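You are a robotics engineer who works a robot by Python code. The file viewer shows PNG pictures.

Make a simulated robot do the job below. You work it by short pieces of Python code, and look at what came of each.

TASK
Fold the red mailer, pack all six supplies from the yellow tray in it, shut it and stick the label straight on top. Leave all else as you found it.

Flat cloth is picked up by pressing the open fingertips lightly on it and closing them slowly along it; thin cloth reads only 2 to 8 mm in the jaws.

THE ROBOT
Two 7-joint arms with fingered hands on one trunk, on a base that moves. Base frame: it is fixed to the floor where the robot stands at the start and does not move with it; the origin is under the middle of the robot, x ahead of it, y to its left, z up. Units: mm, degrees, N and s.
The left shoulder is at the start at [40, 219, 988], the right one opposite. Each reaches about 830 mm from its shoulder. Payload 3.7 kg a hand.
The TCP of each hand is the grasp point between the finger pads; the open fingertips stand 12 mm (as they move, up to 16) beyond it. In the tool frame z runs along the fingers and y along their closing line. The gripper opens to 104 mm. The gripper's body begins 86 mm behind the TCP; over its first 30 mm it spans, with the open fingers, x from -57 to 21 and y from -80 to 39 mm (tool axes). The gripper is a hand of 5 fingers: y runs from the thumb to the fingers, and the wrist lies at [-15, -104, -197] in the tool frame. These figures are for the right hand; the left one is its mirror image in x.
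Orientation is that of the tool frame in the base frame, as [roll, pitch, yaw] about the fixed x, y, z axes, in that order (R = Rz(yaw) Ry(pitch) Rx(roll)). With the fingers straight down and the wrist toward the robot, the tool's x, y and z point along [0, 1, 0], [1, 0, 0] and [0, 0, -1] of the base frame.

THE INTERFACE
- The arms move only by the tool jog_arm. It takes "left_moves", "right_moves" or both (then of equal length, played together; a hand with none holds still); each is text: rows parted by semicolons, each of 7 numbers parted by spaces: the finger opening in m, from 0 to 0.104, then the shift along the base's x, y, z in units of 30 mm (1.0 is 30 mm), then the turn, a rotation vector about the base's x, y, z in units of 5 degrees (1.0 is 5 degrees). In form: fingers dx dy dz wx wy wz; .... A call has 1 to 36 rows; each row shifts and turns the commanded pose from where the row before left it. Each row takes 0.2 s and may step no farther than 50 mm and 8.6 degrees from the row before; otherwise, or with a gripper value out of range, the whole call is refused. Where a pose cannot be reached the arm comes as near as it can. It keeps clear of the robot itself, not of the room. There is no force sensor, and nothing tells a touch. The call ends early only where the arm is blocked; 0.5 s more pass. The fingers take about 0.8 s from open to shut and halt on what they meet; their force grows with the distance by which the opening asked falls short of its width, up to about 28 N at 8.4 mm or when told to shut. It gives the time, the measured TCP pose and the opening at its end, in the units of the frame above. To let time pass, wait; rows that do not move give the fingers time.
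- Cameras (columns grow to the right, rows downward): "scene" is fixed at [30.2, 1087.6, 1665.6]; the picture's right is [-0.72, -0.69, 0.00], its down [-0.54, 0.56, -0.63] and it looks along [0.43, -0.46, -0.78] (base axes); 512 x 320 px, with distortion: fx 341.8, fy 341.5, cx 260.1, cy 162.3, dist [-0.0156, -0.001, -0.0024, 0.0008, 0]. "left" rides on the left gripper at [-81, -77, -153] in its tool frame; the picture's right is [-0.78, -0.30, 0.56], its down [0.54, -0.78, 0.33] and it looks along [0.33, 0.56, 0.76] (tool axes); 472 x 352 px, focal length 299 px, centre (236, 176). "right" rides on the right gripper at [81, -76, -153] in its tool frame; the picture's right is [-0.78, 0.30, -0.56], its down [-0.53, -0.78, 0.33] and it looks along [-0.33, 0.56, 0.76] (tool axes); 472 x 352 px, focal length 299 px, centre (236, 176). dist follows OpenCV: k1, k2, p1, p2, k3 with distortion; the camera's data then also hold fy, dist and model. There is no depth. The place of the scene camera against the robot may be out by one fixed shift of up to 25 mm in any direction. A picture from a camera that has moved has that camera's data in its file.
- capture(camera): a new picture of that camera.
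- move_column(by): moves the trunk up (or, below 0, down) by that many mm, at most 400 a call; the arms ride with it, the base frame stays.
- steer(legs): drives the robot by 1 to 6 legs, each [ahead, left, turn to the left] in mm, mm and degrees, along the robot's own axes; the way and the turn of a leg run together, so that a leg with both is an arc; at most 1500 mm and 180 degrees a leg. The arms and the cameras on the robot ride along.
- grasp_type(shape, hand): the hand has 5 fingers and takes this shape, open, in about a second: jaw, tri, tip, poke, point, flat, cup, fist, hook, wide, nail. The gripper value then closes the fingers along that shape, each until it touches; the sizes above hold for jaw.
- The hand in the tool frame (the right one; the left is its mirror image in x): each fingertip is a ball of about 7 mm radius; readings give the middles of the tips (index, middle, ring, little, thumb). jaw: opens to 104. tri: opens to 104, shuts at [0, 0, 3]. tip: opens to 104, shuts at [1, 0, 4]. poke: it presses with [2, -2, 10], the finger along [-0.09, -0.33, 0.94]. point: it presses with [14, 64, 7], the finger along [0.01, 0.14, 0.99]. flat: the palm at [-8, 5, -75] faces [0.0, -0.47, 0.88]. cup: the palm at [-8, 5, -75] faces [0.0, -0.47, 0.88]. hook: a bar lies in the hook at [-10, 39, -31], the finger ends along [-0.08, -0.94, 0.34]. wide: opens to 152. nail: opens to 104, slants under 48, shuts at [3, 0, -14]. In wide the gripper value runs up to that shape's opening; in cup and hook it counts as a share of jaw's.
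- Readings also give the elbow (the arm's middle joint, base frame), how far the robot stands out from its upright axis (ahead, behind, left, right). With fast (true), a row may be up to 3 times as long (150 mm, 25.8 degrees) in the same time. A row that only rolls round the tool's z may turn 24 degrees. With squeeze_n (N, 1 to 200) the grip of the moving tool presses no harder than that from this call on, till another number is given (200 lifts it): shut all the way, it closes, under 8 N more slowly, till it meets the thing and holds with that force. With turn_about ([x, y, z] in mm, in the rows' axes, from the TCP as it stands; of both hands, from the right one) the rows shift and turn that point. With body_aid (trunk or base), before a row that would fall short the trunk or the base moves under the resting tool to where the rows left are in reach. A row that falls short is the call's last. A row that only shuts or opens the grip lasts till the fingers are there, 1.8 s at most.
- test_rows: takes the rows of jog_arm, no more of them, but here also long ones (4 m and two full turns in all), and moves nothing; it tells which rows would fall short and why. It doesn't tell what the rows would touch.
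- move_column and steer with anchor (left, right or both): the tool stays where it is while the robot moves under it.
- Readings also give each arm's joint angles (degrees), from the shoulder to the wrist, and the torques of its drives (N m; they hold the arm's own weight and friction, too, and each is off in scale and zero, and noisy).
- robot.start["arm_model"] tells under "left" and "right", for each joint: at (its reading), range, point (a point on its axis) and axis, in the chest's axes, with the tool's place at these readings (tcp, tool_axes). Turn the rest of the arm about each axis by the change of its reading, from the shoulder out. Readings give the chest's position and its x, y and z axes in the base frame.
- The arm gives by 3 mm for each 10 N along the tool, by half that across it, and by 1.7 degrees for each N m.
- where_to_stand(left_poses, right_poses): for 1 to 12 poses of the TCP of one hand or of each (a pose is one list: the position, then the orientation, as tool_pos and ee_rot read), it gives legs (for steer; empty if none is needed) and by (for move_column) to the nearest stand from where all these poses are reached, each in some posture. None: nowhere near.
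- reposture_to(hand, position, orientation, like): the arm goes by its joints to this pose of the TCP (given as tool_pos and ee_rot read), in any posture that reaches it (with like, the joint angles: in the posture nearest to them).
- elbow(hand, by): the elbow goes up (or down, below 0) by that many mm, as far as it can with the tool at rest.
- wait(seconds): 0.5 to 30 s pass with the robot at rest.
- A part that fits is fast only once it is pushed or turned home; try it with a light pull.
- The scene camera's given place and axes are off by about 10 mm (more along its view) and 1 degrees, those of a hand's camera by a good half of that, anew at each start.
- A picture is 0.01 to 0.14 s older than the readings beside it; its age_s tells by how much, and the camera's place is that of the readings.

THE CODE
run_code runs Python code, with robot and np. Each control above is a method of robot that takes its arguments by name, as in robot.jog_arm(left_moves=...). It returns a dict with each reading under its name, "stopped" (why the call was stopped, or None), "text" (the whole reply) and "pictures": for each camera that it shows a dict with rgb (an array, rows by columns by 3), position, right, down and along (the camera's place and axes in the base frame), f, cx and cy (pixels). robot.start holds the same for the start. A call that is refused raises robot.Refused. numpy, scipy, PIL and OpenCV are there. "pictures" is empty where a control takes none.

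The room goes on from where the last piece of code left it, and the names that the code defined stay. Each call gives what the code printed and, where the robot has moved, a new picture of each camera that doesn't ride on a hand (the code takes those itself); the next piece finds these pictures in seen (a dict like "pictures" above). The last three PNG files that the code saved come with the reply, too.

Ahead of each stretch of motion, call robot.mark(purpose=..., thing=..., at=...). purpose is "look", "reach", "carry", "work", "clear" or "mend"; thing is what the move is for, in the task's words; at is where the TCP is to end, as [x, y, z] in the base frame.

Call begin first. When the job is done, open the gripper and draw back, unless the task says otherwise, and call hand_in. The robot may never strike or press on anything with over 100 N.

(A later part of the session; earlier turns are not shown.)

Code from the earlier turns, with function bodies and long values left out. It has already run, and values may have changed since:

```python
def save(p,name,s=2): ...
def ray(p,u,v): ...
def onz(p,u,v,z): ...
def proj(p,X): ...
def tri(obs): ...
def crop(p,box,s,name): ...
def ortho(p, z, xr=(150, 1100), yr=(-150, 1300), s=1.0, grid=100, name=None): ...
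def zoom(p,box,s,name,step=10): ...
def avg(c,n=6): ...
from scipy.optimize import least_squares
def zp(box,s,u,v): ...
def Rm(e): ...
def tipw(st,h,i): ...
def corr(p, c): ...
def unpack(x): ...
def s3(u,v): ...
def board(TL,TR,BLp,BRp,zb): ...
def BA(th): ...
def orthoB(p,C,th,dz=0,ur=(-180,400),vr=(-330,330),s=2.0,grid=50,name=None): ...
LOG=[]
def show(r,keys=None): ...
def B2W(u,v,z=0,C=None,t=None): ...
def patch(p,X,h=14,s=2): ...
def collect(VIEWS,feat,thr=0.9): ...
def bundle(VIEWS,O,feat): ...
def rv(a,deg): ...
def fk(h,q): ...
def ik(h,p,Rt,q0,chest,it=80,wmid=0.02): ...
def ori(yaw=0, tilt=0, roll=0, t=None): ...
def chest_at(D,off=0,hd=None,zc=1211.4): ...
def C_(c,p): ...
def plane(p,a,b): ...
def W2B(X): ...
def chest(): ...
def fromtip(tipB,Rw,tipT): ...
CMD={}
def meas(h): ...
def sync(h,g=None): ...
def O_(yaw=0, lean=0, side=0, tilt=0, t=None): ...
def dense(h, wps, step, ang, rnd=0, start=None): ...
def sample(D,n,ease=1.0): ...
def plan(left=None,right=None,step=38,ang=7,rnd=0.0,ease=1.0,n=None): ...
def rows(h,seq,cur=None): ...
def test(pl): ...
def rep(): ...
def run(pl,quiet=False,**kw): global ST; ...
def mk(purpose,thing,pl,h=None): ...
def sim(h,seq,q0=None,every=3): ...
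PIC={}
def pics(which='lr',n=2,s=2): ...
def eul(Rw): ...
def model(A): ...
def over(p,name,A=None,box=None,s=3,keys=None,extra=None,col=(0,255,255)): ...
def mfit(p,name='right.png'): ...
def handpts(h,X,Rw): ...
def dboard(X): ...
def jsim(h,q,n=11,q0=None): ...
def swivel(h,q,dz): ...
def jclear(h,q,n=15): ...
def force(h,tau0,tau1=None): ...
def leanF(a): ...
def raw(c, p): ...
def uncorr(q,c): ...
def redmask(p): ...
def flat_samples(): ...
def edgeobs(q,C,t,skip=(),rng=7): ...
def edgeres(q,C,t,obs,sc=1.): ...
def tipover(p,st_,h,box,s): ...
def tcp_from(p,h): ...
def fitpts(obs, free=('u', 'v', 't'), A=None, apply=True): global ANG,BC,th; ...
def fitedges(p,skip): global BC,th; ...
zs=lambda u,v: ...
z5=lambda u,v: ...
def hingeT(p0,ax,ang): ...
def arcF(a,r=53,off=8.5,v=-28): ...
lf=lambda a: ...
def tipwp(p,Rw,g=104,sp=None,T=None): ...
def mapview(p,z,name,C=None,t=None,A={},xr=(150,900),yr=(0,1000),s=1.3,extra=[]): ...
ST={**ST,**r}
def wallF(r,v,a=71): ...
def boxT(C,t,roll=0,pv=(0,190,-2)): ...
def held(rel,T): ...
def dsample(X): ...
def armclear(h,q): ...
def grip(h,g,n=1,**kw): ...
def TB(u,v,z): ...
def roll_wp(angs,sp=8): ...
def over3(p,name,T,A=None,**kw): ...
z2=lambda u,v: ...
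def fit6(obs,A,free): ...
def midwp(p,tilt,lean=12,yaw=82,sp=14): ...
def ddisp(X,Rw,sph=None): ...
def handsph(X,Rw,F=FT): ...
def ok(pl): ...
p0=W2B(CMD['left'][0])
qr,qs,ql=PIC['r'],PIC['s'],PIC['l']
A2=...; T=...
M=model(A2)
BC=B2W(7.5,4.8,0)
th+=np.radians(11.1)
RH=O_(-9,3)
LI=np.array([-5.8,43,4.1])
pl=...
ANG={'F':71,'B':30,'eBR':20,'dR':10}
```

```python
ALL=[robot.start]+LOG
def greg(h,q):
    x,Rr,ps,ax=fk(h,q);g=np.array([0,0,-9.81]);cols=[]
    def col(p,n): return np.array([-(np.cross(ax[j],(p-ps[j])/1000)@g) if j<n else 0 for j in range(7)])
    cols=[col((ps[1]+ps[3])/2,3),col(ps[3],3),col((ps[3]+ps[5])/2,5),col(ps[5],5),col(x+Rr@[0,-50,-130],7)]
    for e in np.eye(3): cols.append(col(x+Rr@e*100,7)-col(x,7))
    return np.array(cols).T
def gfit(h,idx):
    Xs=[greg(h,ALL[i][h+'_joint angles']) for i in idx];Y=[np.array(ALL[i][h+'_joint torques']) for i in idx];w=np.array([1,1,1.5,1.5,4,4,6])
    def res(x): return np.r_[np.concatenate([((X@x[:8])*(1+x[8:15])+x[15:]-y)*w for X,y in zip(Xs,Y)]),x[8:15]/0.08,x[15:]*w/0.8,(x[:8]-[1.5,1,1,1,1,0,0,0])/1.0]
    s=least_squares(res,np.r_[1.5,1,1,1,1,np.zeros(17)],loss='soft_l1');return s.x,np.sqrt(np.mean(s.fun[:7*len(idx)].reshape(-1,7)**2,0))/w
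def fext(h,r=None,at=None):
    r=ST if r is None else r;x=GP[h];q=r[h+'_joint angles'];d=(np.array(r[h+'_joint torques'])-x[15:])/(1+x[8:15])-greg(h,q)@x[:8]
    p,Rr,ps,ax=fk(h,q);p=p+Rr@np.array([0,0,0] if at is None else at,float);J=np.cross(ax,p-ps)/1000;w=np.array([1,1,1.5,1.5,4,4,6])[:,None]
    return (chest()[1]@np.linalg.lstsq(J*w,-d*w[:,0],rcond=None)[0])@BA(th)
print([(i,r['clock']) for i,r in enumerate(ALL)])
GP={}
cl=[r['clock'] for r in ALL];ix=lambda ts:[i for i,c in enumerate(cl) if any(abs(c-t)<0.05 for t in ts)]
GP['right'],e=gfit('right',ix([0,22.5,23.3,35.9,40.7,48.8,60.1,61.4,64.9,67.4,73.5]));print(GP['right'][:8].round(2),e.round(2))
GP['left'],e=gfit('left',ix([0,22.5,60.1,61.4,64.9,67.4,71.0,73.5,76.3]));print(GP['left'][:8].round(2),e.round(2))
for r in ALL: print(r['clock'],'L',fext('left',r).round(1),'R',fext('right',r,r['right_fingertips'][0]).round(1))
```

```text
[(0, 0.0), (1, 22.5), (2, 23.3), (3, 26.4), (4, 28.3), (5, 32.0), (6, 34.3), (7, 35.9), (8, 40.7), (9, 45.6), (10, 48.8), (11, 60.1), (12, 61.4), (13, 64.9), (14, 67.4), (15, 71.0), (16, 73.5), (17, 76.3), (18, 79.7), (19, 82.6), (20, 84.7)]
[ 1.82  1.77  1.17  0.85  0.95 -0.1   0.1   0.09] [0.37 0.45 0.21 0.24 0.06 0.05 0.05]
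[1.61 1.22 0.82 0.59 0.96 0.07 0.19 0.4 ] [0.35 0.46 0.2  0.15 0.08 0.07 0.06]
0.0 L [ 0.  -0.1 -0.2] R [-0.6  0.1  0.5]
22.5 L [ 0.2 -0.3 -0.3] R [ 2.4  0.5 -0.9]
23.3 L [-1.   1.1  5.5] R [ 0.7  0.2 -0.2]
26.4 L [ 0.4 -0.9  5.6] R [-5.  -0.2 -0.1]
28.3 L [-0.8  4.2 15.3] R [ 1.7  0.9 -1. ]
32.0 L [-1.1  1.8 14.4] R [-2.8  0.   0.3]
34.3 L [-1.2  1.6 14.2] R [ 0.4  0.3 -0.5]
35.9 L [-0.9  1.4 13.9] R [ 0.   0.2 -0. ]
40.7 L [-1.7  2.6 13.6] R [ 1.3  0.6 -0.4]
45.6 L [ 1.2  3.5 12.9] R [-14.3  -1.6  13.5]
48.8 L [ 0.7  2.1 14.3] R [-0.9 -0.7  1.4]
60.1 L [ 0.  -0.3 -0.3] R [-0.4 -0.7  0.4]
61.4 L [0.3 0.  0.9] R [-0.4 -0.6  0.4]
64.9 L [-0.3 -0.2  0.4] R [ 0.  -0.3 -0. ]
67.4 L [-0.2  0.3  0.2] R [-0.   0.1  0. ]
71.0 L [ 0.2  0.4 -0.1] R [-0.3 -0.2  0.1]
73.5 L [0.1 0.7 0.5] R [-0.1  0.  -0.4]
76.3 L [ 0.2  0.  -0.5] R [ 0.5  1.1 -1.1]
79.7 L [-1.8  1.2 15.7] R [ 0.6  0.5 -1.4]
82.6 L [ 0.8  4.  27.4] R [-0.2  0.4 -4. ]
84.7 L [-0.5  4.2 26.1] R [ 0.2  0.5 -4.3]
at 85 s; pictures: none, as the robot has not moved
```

```python
BC=B2W(7,0,0)
RH=O_(-18,0);LI=np.array([-6.2,58.1,3.0])
pl=plan(left=[(CMD['left'][0]+[0,0,22],None,72,10),(B2W(-25,-36,34)-RH@np.array([-6,50,3.5]),RH,90,12),(B2W(-4,-40,35)-RH@LI,RH,104,12),(B2W(-4,-40,-4)-RH@LI,RH,104,6)],rnd=0.3);ok(pl);sim('left',pl['left'],every=5)
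mk('mend','hold red mailer base down',pl,'left');run(pl);pics('lrs');print(ST['left_fingertips'],fext('left').round(1),fext('right',at=ST['right_fingertips'][4]).round(1))
over(PIC['l'],'left.png',s=2);over(PIC['r'],'right.png',s=2);over(PIC['s'],'scene.png',box=(180,40,400,230),s=5)
```

```text
0 [  61   15 -101  123   19 -105  108] e0 elb [-61. 273. 206.] wr [-205.   17.  197.]
   5 [ 70  21 -98 124  30 -94  99] e0 elb [-41. 299. 255.] wr [-158.   31.  235.]
   10 [ 63  22 -95 121  24 -93  93] e0 elb [-57. 308. 220.] wr [-152.   30.  210.]
   13 [ 57  22 -92 119  19 -93  90] e0 elb [-71. 312. 196.] wr [-152.   30.  196.]
t 88.0
left jaw tcpB [-54.4 -18.1   8.5] err [ 3.  -1.9  9.5] [-0.7 -2.1  0.4] w 96.1 idx [ -2.4 -41.4   6.8] thb [-111.6   -0.6    5.3] q [  66   21 -100  120   22  -92   99] elb [-50. 300. 235.]
right flat tcpB [ 159.5 -197.3   -6.1] err [ 1.2  2.8 -1.9] [-0.4  0.4 -0.1] w 0.0 idx [ 174.4 -103.7   27. ] thb [ 132.4 -133.6   41.2] q [ 57  11 -25  35  70 -75 -88] elb [-183. -268.  202.]
[[-6.5, 56.5, 3.9], [13.4, 63.3, 2.8], [26.7, 59.6, -0.6], [42.7, 53.7, -16.8], [-0.7, -59.9, 0.9]] [-0.7  5.7 22.5] [ 0.1  0.2 -6.6]
at 90 s; pictures: scene, left.png, right.png, scene.png
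```

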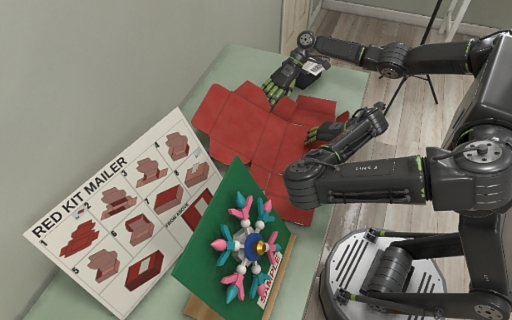

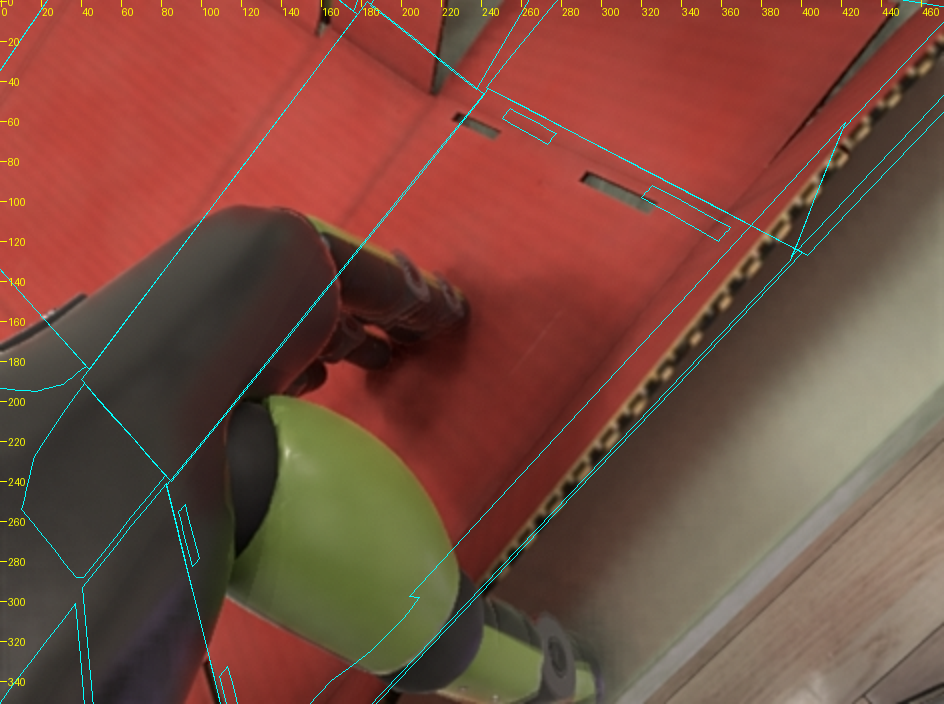

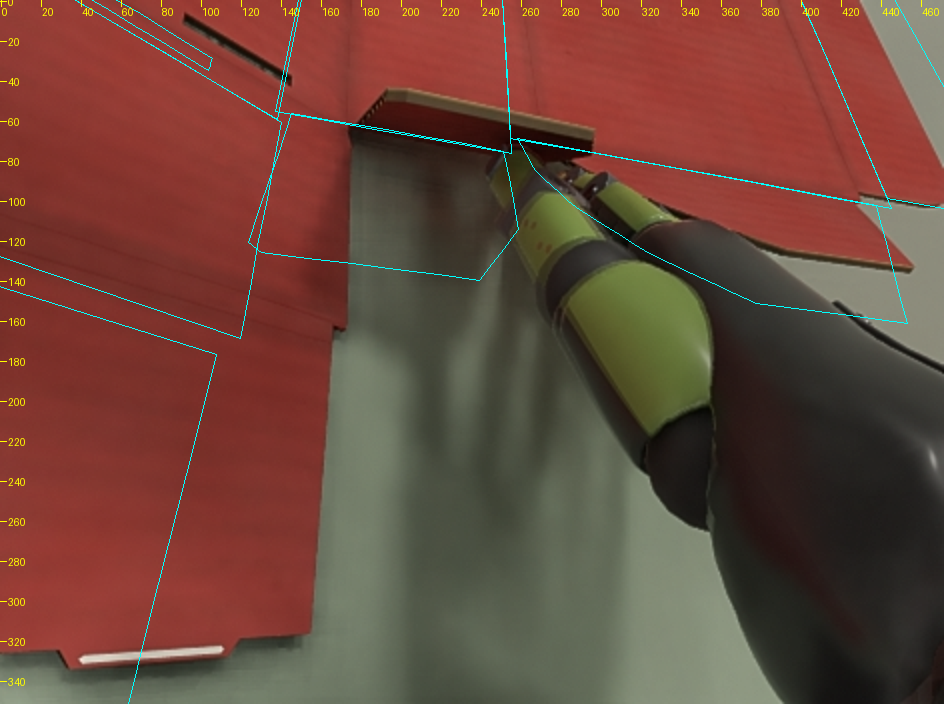

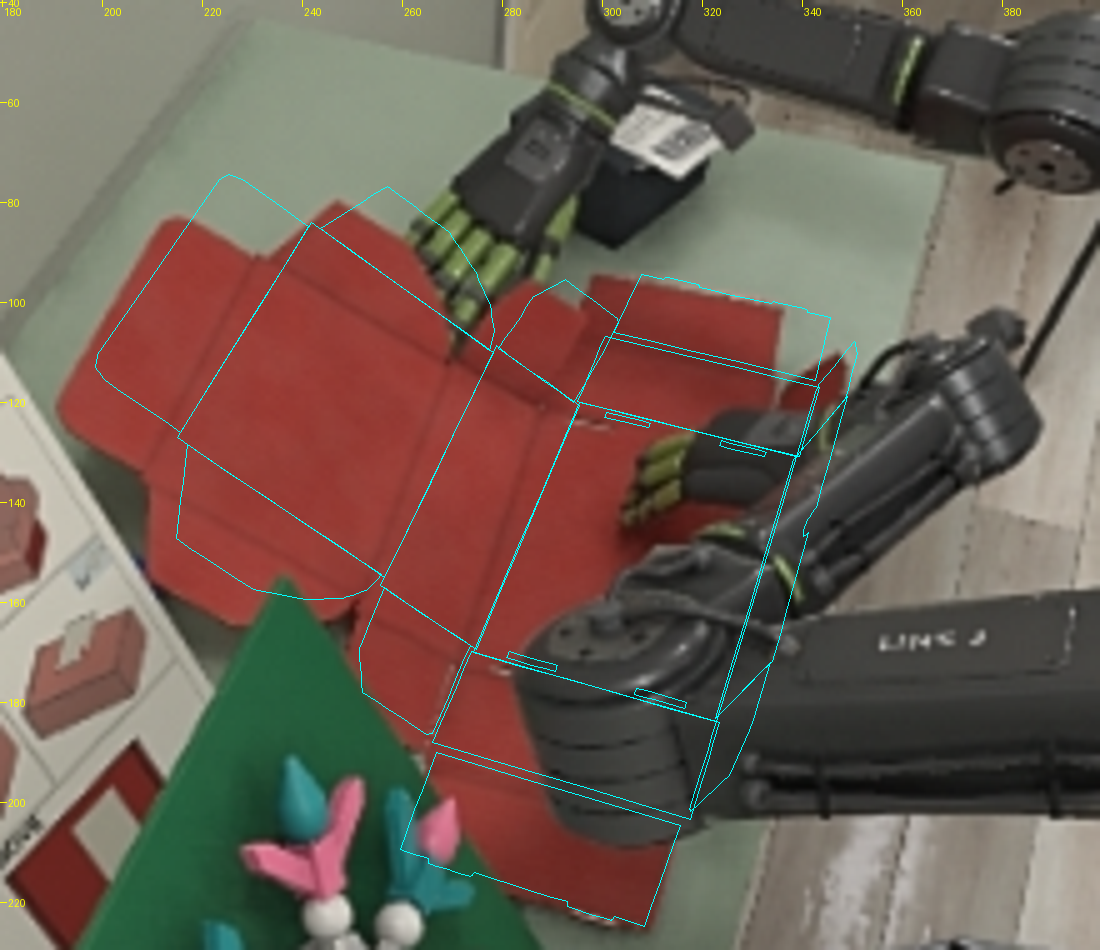

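```python
qr,qs,ql=PIC['r'],PIC['s'],PIC['l'];z5b=lambda u,v:zp((180,40),5,u,v)
fitpts([(qs,('iR',10),z5b(591,274)),(qs,('iR',1),z5b(783,310)),(qs,('iL',1),z5b(644,925)),(qr,('iR',10),z2(311,633)),(qr,('oR',2),z2(346,331)),(qr,('eBR',3),z2(593,133)),(qr,('dR',5),z2(913,268)),(qr,('lid',1),z2(860,196)),(qs,('dR',5),z5b(337,200)),(ql,(40.5,-111.5,0),z2(477,126)),(ql,(-40.5,-111.5,0),z2(621,192)),(qr,(40.5,-111.5,0),z2(237,48)),(qs,('lid',2),z5b(145,478)),(qs,('lid',3),z5b(357,603)),(qs,('lid',1),z5b(256,254))],free=('u','v','t','B','lid','dR','eBR'),A={'F':71,'B':25,'dR':30,'eBR':50})
rep();print([W2B(tipw(ST,'right',i)).round() for i in range(5)])
over(PIC['l'],'left.png',s=2);over(PIC['r'],'right.png',s=2);over(PIC['s'],'scene.png',box=(180,40,400,230),s=5)
print('disc',W2B([636,708,853]),'card',W2B([465,735,853]),W2B([650,768,853]),'cardtop',W2B([620,765,1100]),'sample',W2B([261,713,853]),'shoulders',W2B([73,131,1212]),W2B([-8,563,1212]),'disp',W2B([614,228,853]),W2B([720,228,853]))
```

```text
{'u': np.float64(13.9), 'v': np.float64(6.9), 't': np.float64(4.3), 'B': np.float64(27.3), 'lid': np.float64(-0.5), 'dR': np.float64(24.7), 'eBR': np.float64(49.2)} res [ 0.4  0.1  0.1 -0.2  2.1  1.1 -0.  -0.2  0.1 -0.8  0.1  0.  -0.6 -0.4
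  0.8  1.5  0.2 -0.1  1.9  1.3  0.9  0.6  1.8  3.6 -0.4 -0.2  1.4 -1.1
  0.6 -0.6]
pose [420.2 459.6 853.6] 27.89
left jaw tcpB [-70.  -19.7   8.5] err [ 2.8 -2.1  9.5] [-0.8 -2.   0.4] w 96.1 idx [-19.9 -46.9   6.8] thb [-125.7    2.     5.3] q [  66   21 -100  120   22  -92   99] elb [-41. 298. 235.]
right flat tcpB [ 129.6 -214.6   -6.1] err [ 1.4  2.7 -1.9] [-0.4  0.4 -0.1] w 0.0 idx [ 151.7 -122.4   27. ] thb [ 107.5 -149.    41.2] q [ 57  11 -25  35  70 -75 -88] elb [-217. -259.  202.]
[array([ 152., -122.,   27.]), array([ 178., -124.,   25.]), array([ 193., -139.,   33.]), array([ 204., -168.,   46.]), array([ 107., -149.,   41.])]
disc [306.90739358 118.67964769  -0.55243067] card [168.3936097  222.5253586   -0.55243067] [347.34517608 165.16390037  -0.55243067] cardtop [319.42579101 176.5440558  246.44756933] sample [-22.20657013 298.49621782  -0.55243067] shoulders [-460.59126129 -127.98574259  358.44756933] [-330.12744445  291.73344031  358.44756933] disp [  62.95375595 -295.28970224   -0.55243067] [ 156.64435559 -344.86864474   -0.55243067]
at 90 s; pictures: left.png, right.png, scene.png
```

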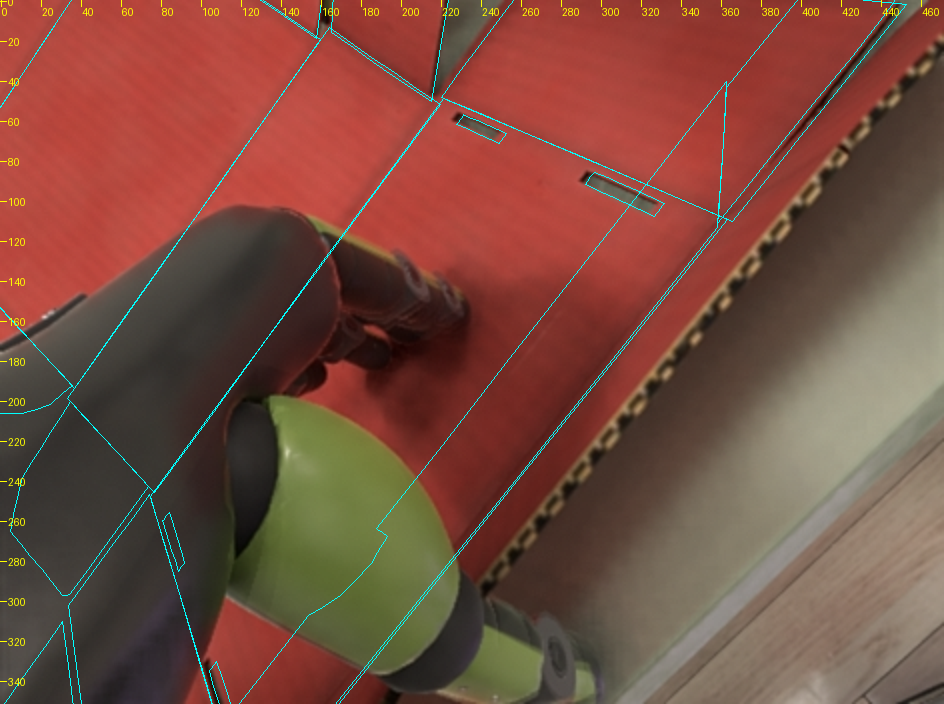

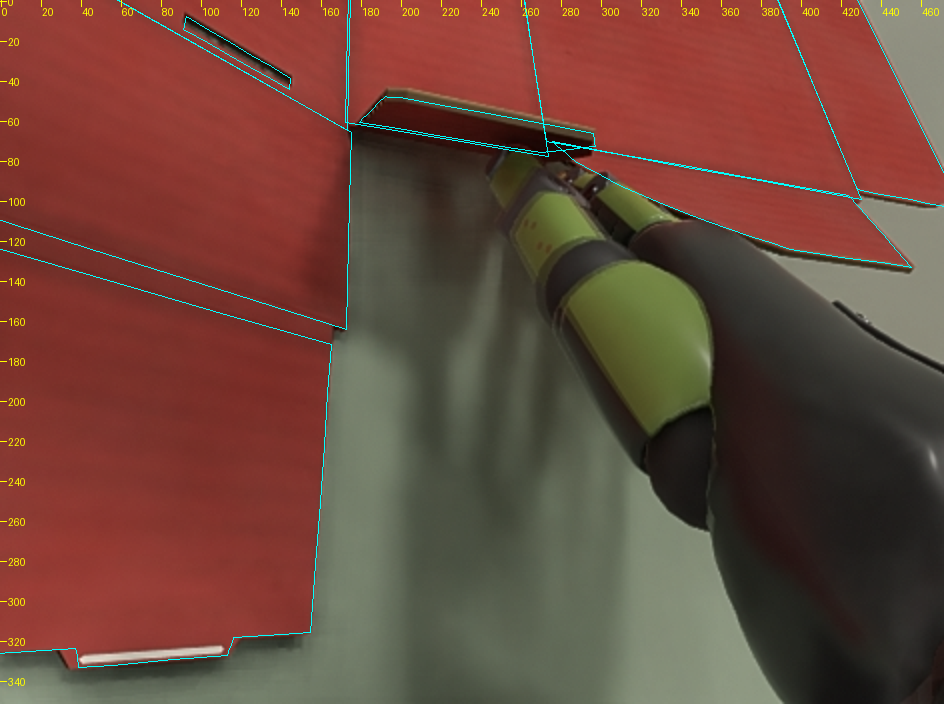

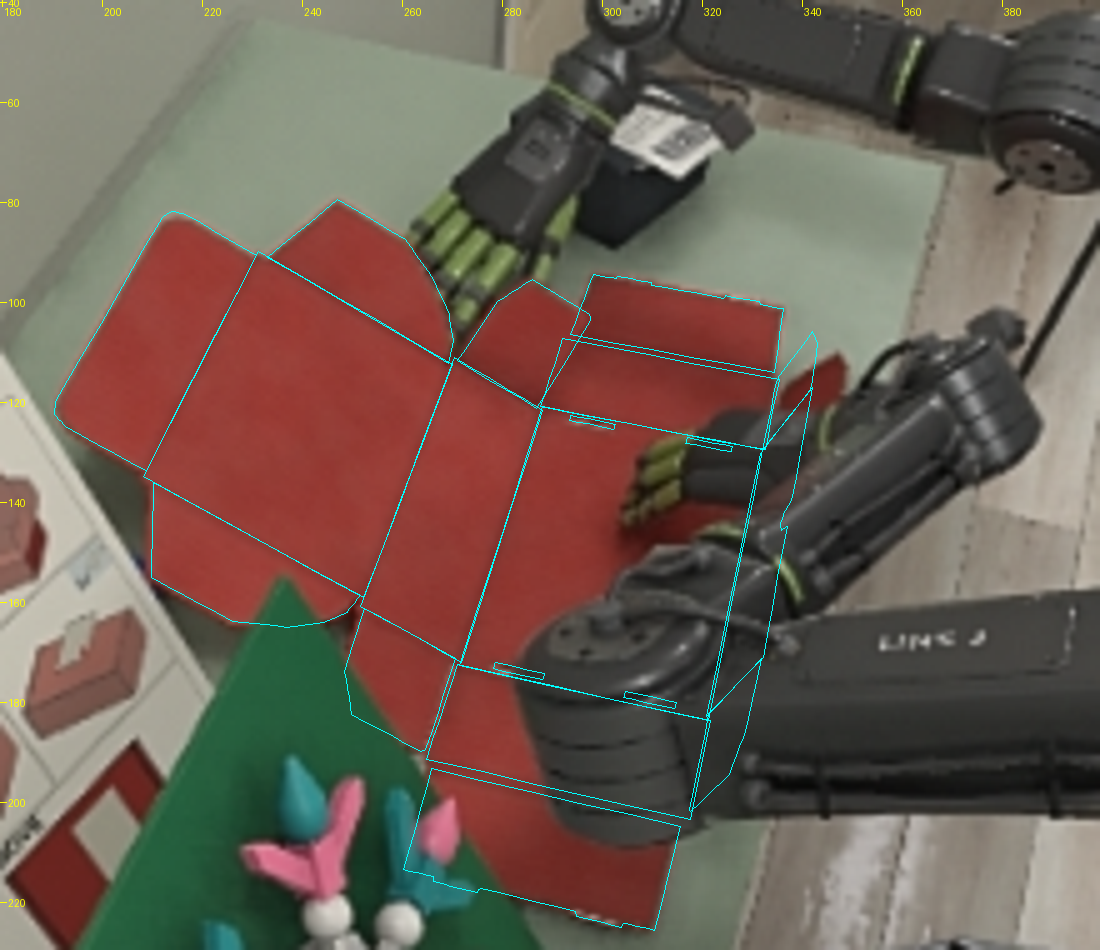

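```python
IDF=np.array([12.2,95.8,-24.5])
def arcB(a,r,v,off=8.5): a=np.radians(a);return (76.5+r*np.cos(a)+off*np.sin(a),v,r*np.sin(a)-off*np.cos(a)-1.5)
def backwp(a,r,v,yaw,lean,tilt=5,sp=10): Rw=O_(yaw,lean,tilt=tilt);return (B2W(*arcB(a,r,v))-Rw@IDF,Rw,104,sp)
pl=plan(right=[backwp(36,82,-120,66,9),backwp(46,86,-117,67,10),backwp(56,90,-113,69,10),backwp(66,92,-108,72,11),backwp(76,92,-98,76,12),backwp(86,90,-88,80,13)],rnd=0.4);test(pl);ok(pl)
mk('work','fold up red mailer back wall',pl);run(pl);pics('lrs');print(ST['right_fingertips'],fext('left').round(1),fext('right',at=IDF).round(1))
ANG.update(B=86,dR=20,eBR=25)
over(PIC['l'],'left.png',s=2);over(PIC['r'],'right.png',s=2);over(PIC['s'],'scene.png',box=(180,10,400,230),s=5)
```

```text
TEST 10 every row is in reach
right fingertips at the last pose, as now bent (base frame): [[543.0, 426.0, 942.0], [562.0, 442.0, 941.0], [584.0, 442.0, 951.0], [610.0, 425.0, 965.0], [526.0, 378.0, 952.0]]
t 95.0
left jaw tcpB [-69.4 -19.5   8. ] err [ 3.4 -1.9  9. ] [-0.7 -2.4  1. ] w 91.3 idx [-19.1 -46.1   6.6] thb [-121.8   -0.8    4.5] q [  66   20 -100  120   22  -92   99] elb [-41. 295. 232.]
right flat tcpB [  95.2 -180.9   55.6] err [0.7 1.1 0.8] [ 0.2  0.3 -0.3] w 0.0 idx [ 90.4 -80.4  98.5] thb [  52.7 -122.3   98.8] q [ 52  16 -28  59  75 -85 -84] elb [-242. -282.  187.]
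[[13.4, 103.1, -33.9], [-11.3, 104.7, -20.6], [-33.0, 97.8, -23.5], [-55.7, 76.8, -36.1], [42.0, 56.3, -46.7]] [ 3.1  5.7 22.2] [ 2.  -1.5 -1.1]
at 97 s; pictures: scene, left.png, right.png, scene.png
```

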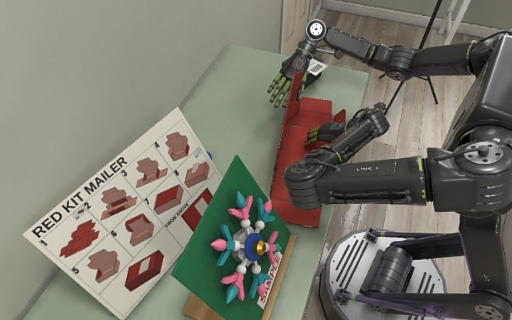

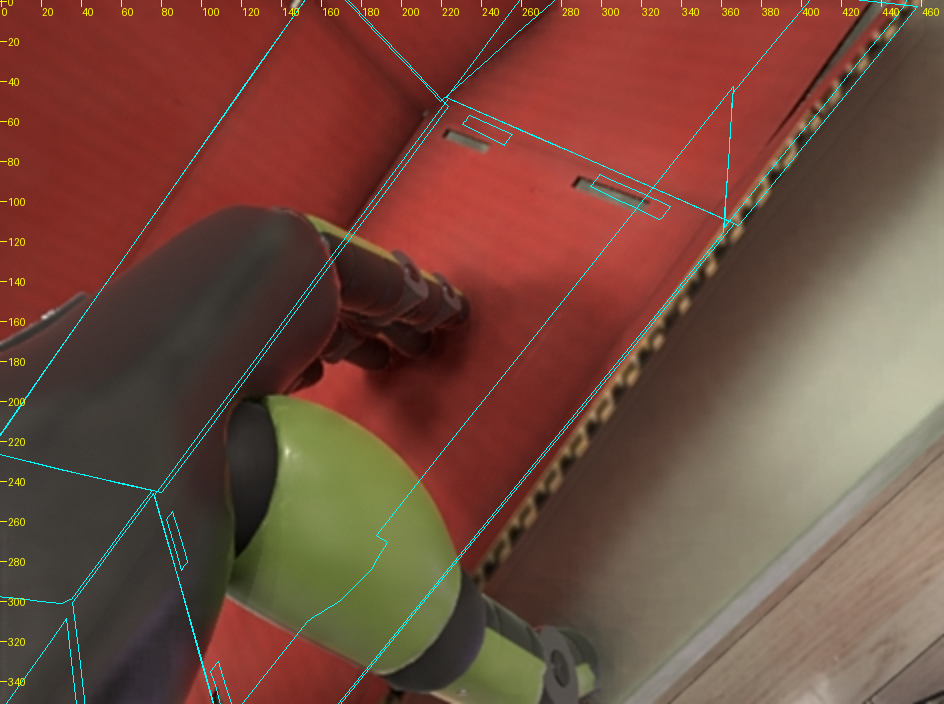

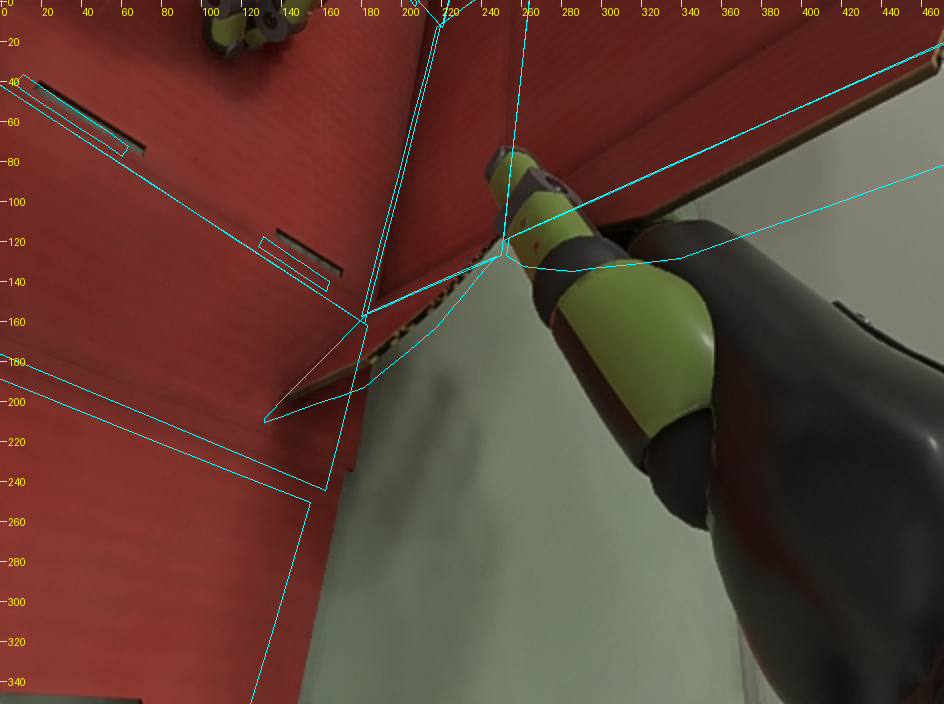

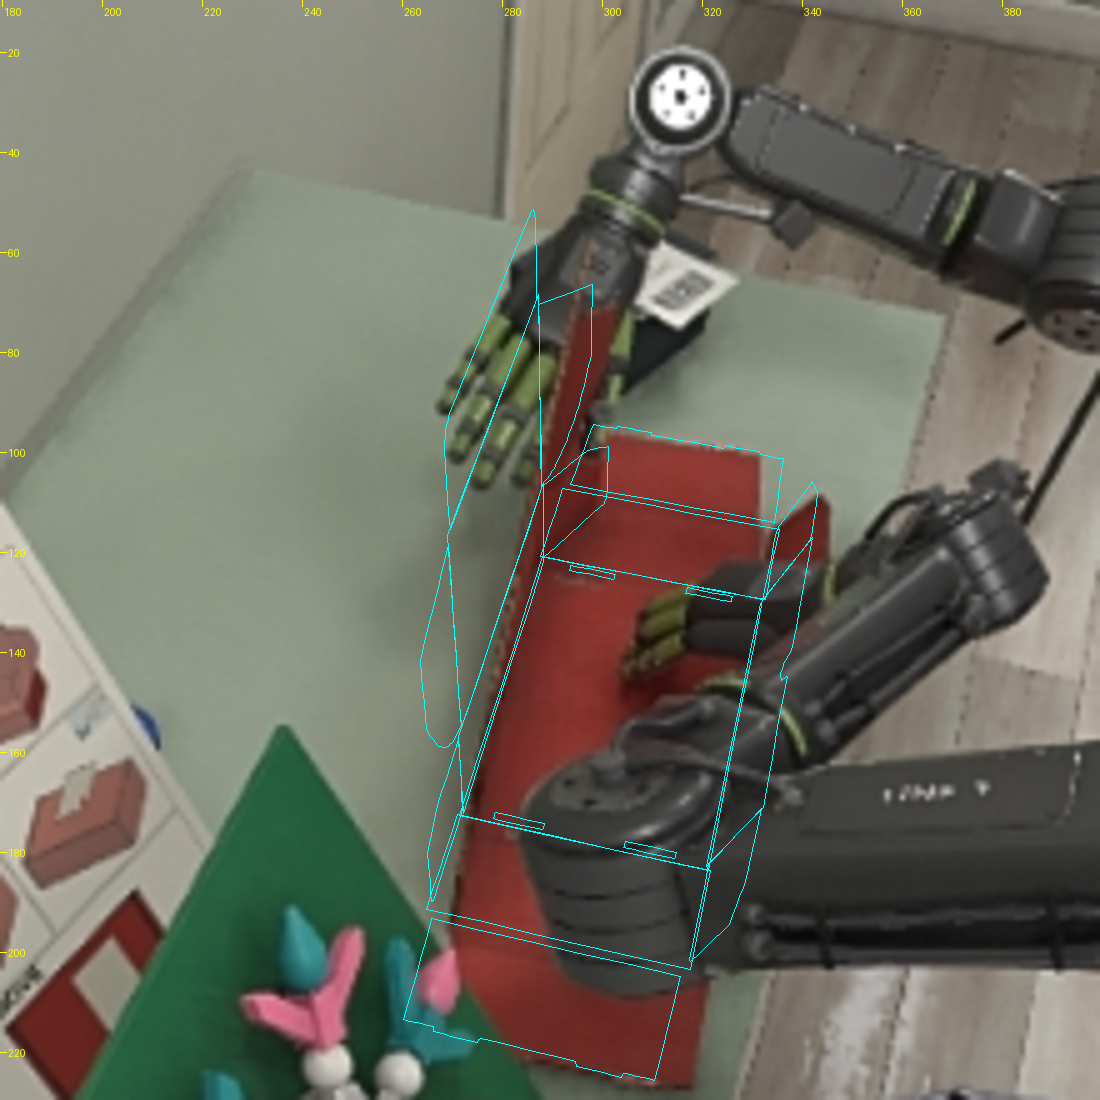

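```python
pics('lrs')
print(BC,th,ANG)
rep()
import inspect
```

```text
[420.24220461 459.55366628 853.55243067] 0.486716110954385 {'F': 71, 'B': 86, 'dR': 20, 'eBR': 25, 'lid': np.float64(-0.5190221667721419)}
left jaw tcpB [-69.4 -19.5   8. ] err [ 3.4 -1.9  9. ] [-0.7 -2.4  1. ] w 91.3 idx [-19.1 -46.1   6.6] thb [-121.8   -0.8    4.5] q [  66   20 -100  120   22  -92   99] elb [-41. 295. 232.]
right flat tcpB [  95.2 -180.9   55.6] err [0.7 1.1 0.8] [ 0.2  0.3 -0.3] w 0.0 idx [ 90.4 -80.4  98.5] thb [  52.7 -122.3   98.8] q [ 52  16 -28  59  75 -85 -84] elb [-242. -282.  187.]
at 101 s; pictures: left.png, right.png, scene.png
```

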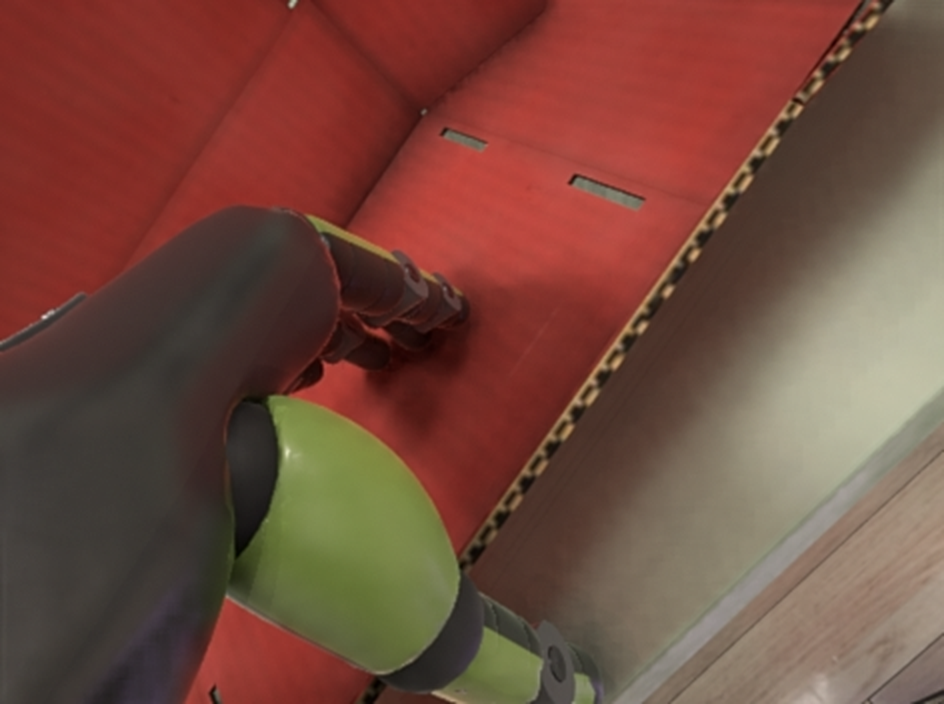

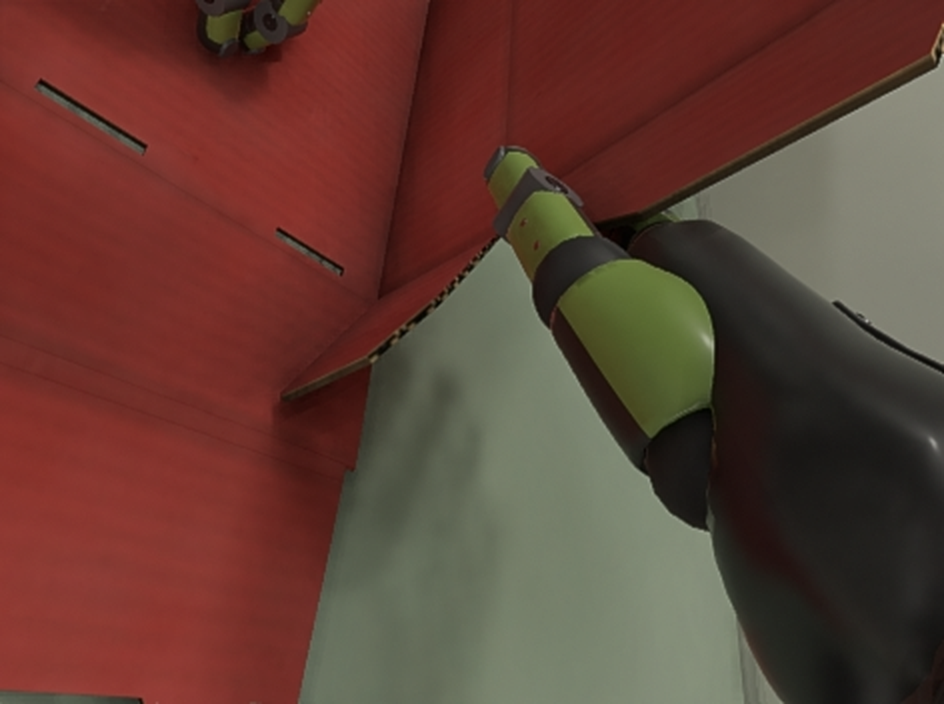

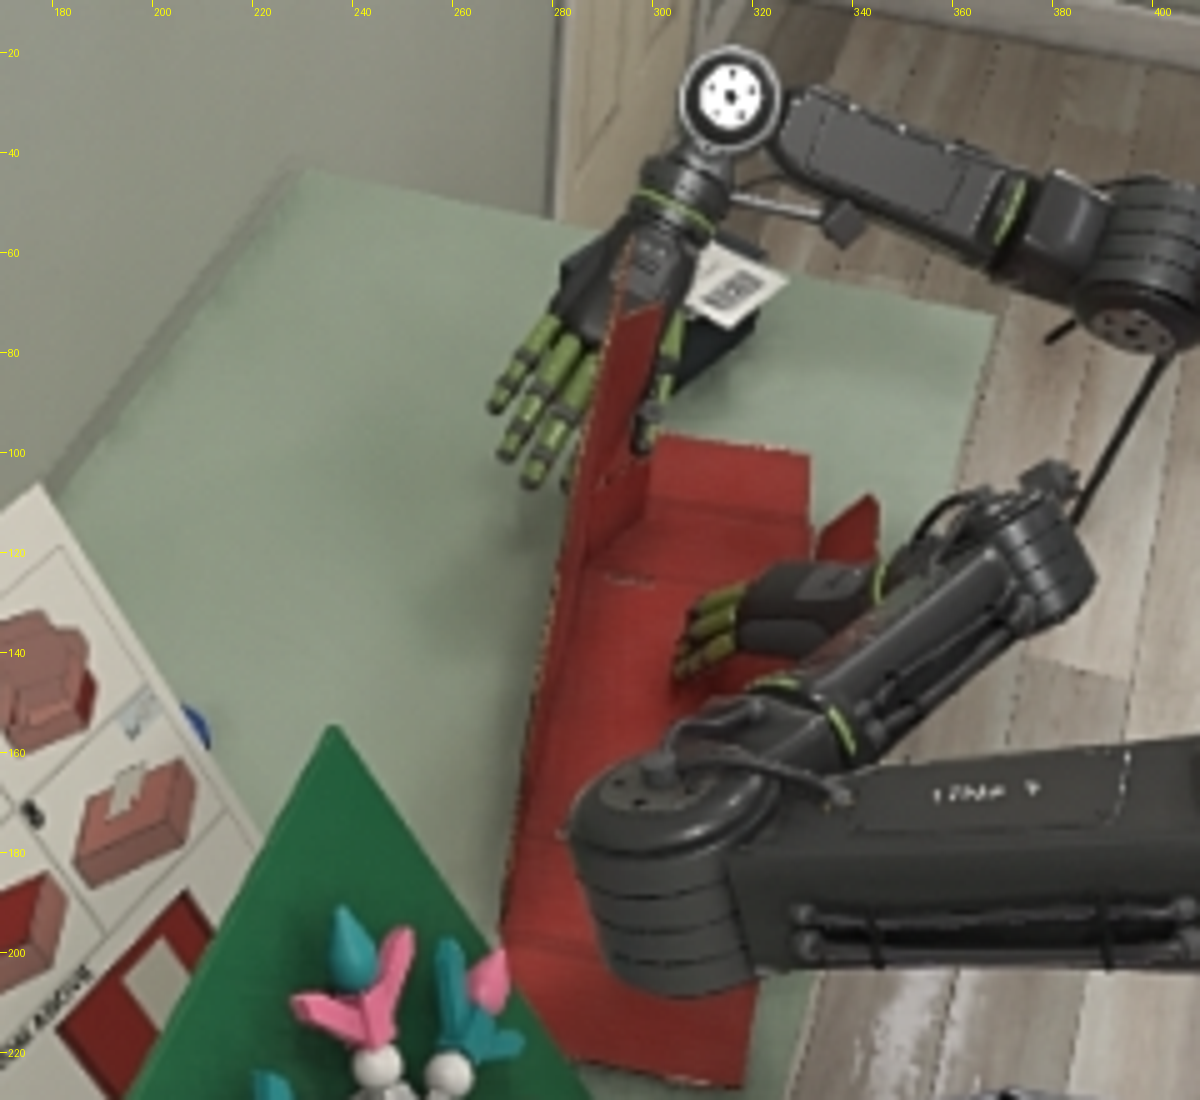

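```python
over(PIC['l'],'a.png',s=2);over(PIC['r'],'b.png',s=2);over(PIC['s'],'c.png',box=(230,50,380,250),s=5)
```

```text
at 101 s; pictures: a.png, b.png, c.png
```

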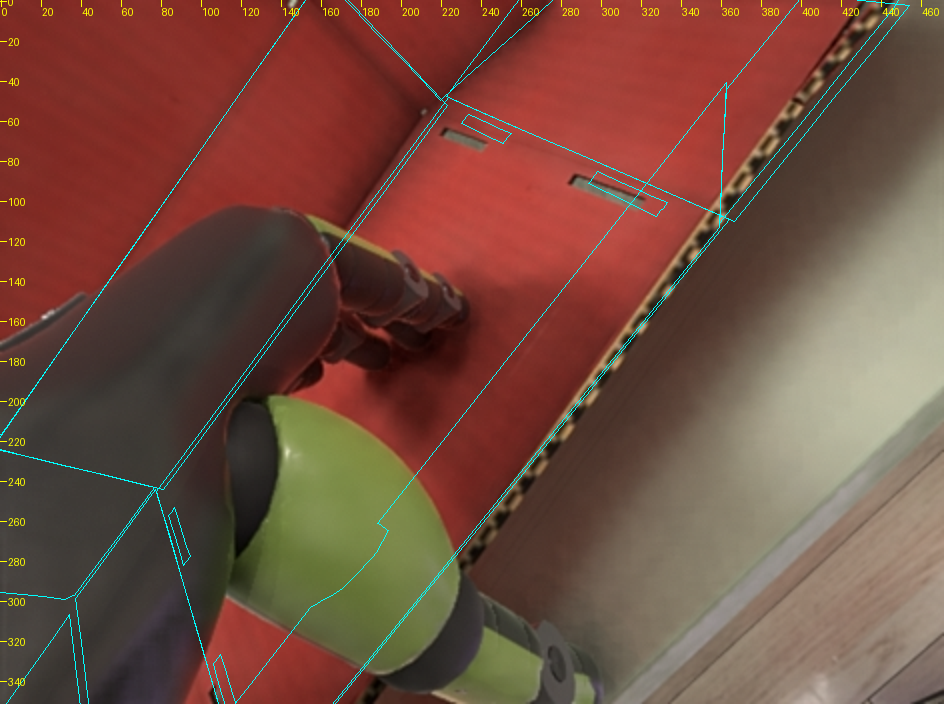

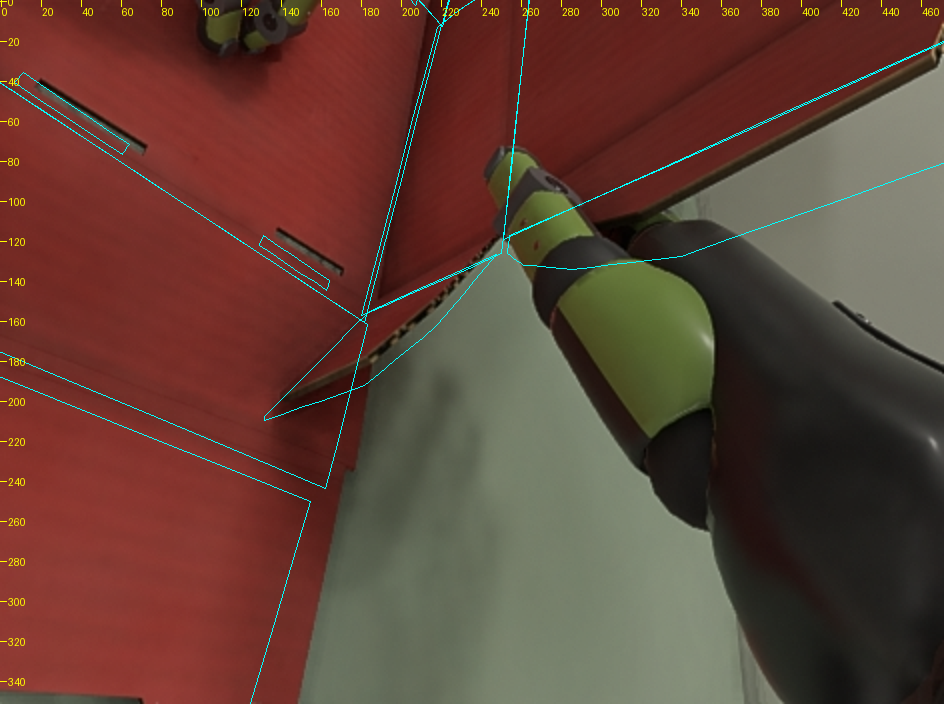

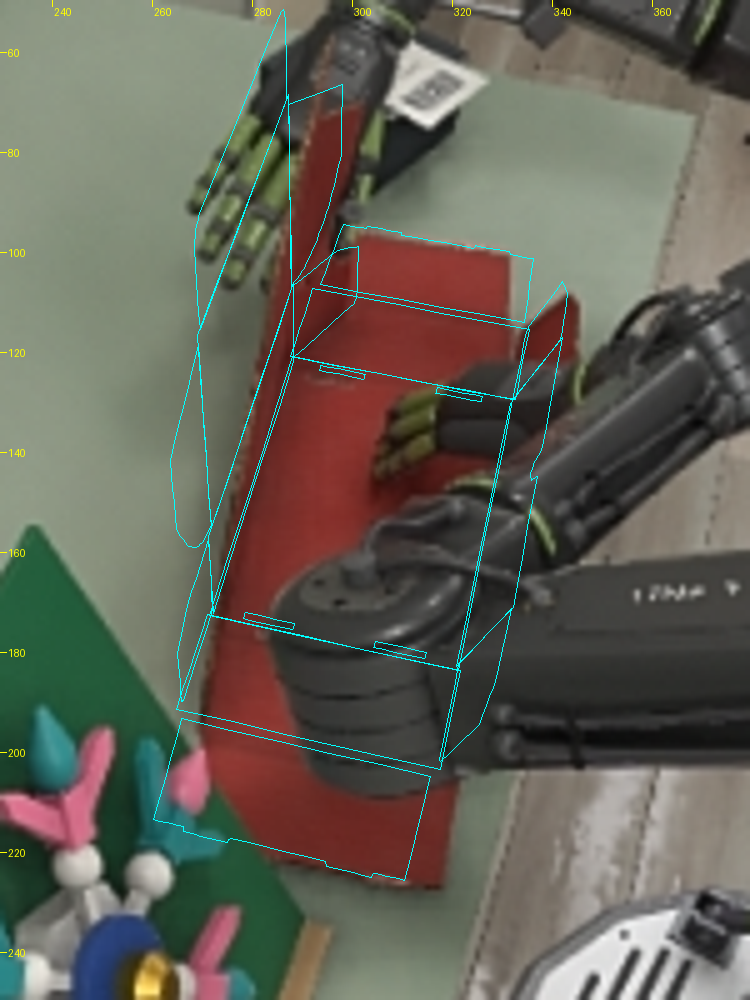

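```python
qr,qs,ql=PIC['r'],PIC['s'],PIC['l'];zc=lambda u,v:zp((230,50),5,u,v)
obs=[(qr,('slR0',0),z2(280,228)),(qr,('slR0',1),z2(345,269)),(qr,('slR1',0),z2(41,79)),(qr,('slR1',1),z2(147,147)),(qr,('slR1',3),z2(36,87)),
(ql,('slR0',1),z2(440,134)),(ql,('slR0',3),z2(488,143)),(ql,('slR1',2),z2(575,174)),(ql,('slR1',3),z2(646,199)),
(qs,('iL',1),zc(443,888)),(qs,('iR',1),zc(509,254)),(qs,('eFR',3),zc(567,291)),(qr,('eBR',2),z2(281,400)),(qr,('dR',4),z2(938,58))]
fitpts(obs,free=('u','v','t','F','B','eBR','dR'),A={**ANG,'lid':0,'F':50,'B':95,'eFR':-7})
over(PIC['l'],'a.png',s=2);over(PIC['r'],'b.png',s=2);over(PIC['s'],'c.png',box=(230,50,380,250),s=5)
rep();print(fext('left'),fext('right'))
```

```text
{'u': np.float64(-2.5), 'v': np.float64(5.2), 't': np.float64(3.7), 'F': np.float64(63.5), 'B': np.float64(68.3), 'eBR': np.float64(27.6), 'dR': np.float64(102.4)} res [  -0.6    0.5   -0.7    0.4    1.5    1.     0.5   -0.3    0.3    2.3
    1.7    2.1    2.5    0.7    2.9    1.2    2.6    1.6   -0.5    0.2
    0.8    0.5    0.3   -0.3   18.7   -0.5 -114.1    0.4]
pose [415.6 463.  853.6] 31.63
left jaw tcpB [-68.3 -20.3   8. ] err [ 3.3 -2.1  9. ] [-0.9 -2.3  1. ] w 91.3 idx [-19.8 -50.2   6.6] thb [-119.4    1.7    4.5] q [  66   20 -100  120   22  -92   99] elb [-20. 292. 232.]
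right flat tcpB [  85.4 -192.1   55.6] err [0.7 1.1 0.8] [ 0.2  0.3 -0.3] w 0.0 idx [ 87.1 -91.5  98.5] thb [  46.8 -130.8   98.8] q [ 52  16 -28  59  75 -85 -84] elb [-258. -271.  187.]
[ 3.44971691  5.52605252 22.20433226] [ 1.74009943 -1.95889622 -1.1685711 ]
at 101 s; pictures: a.png, b.png, c.png
```

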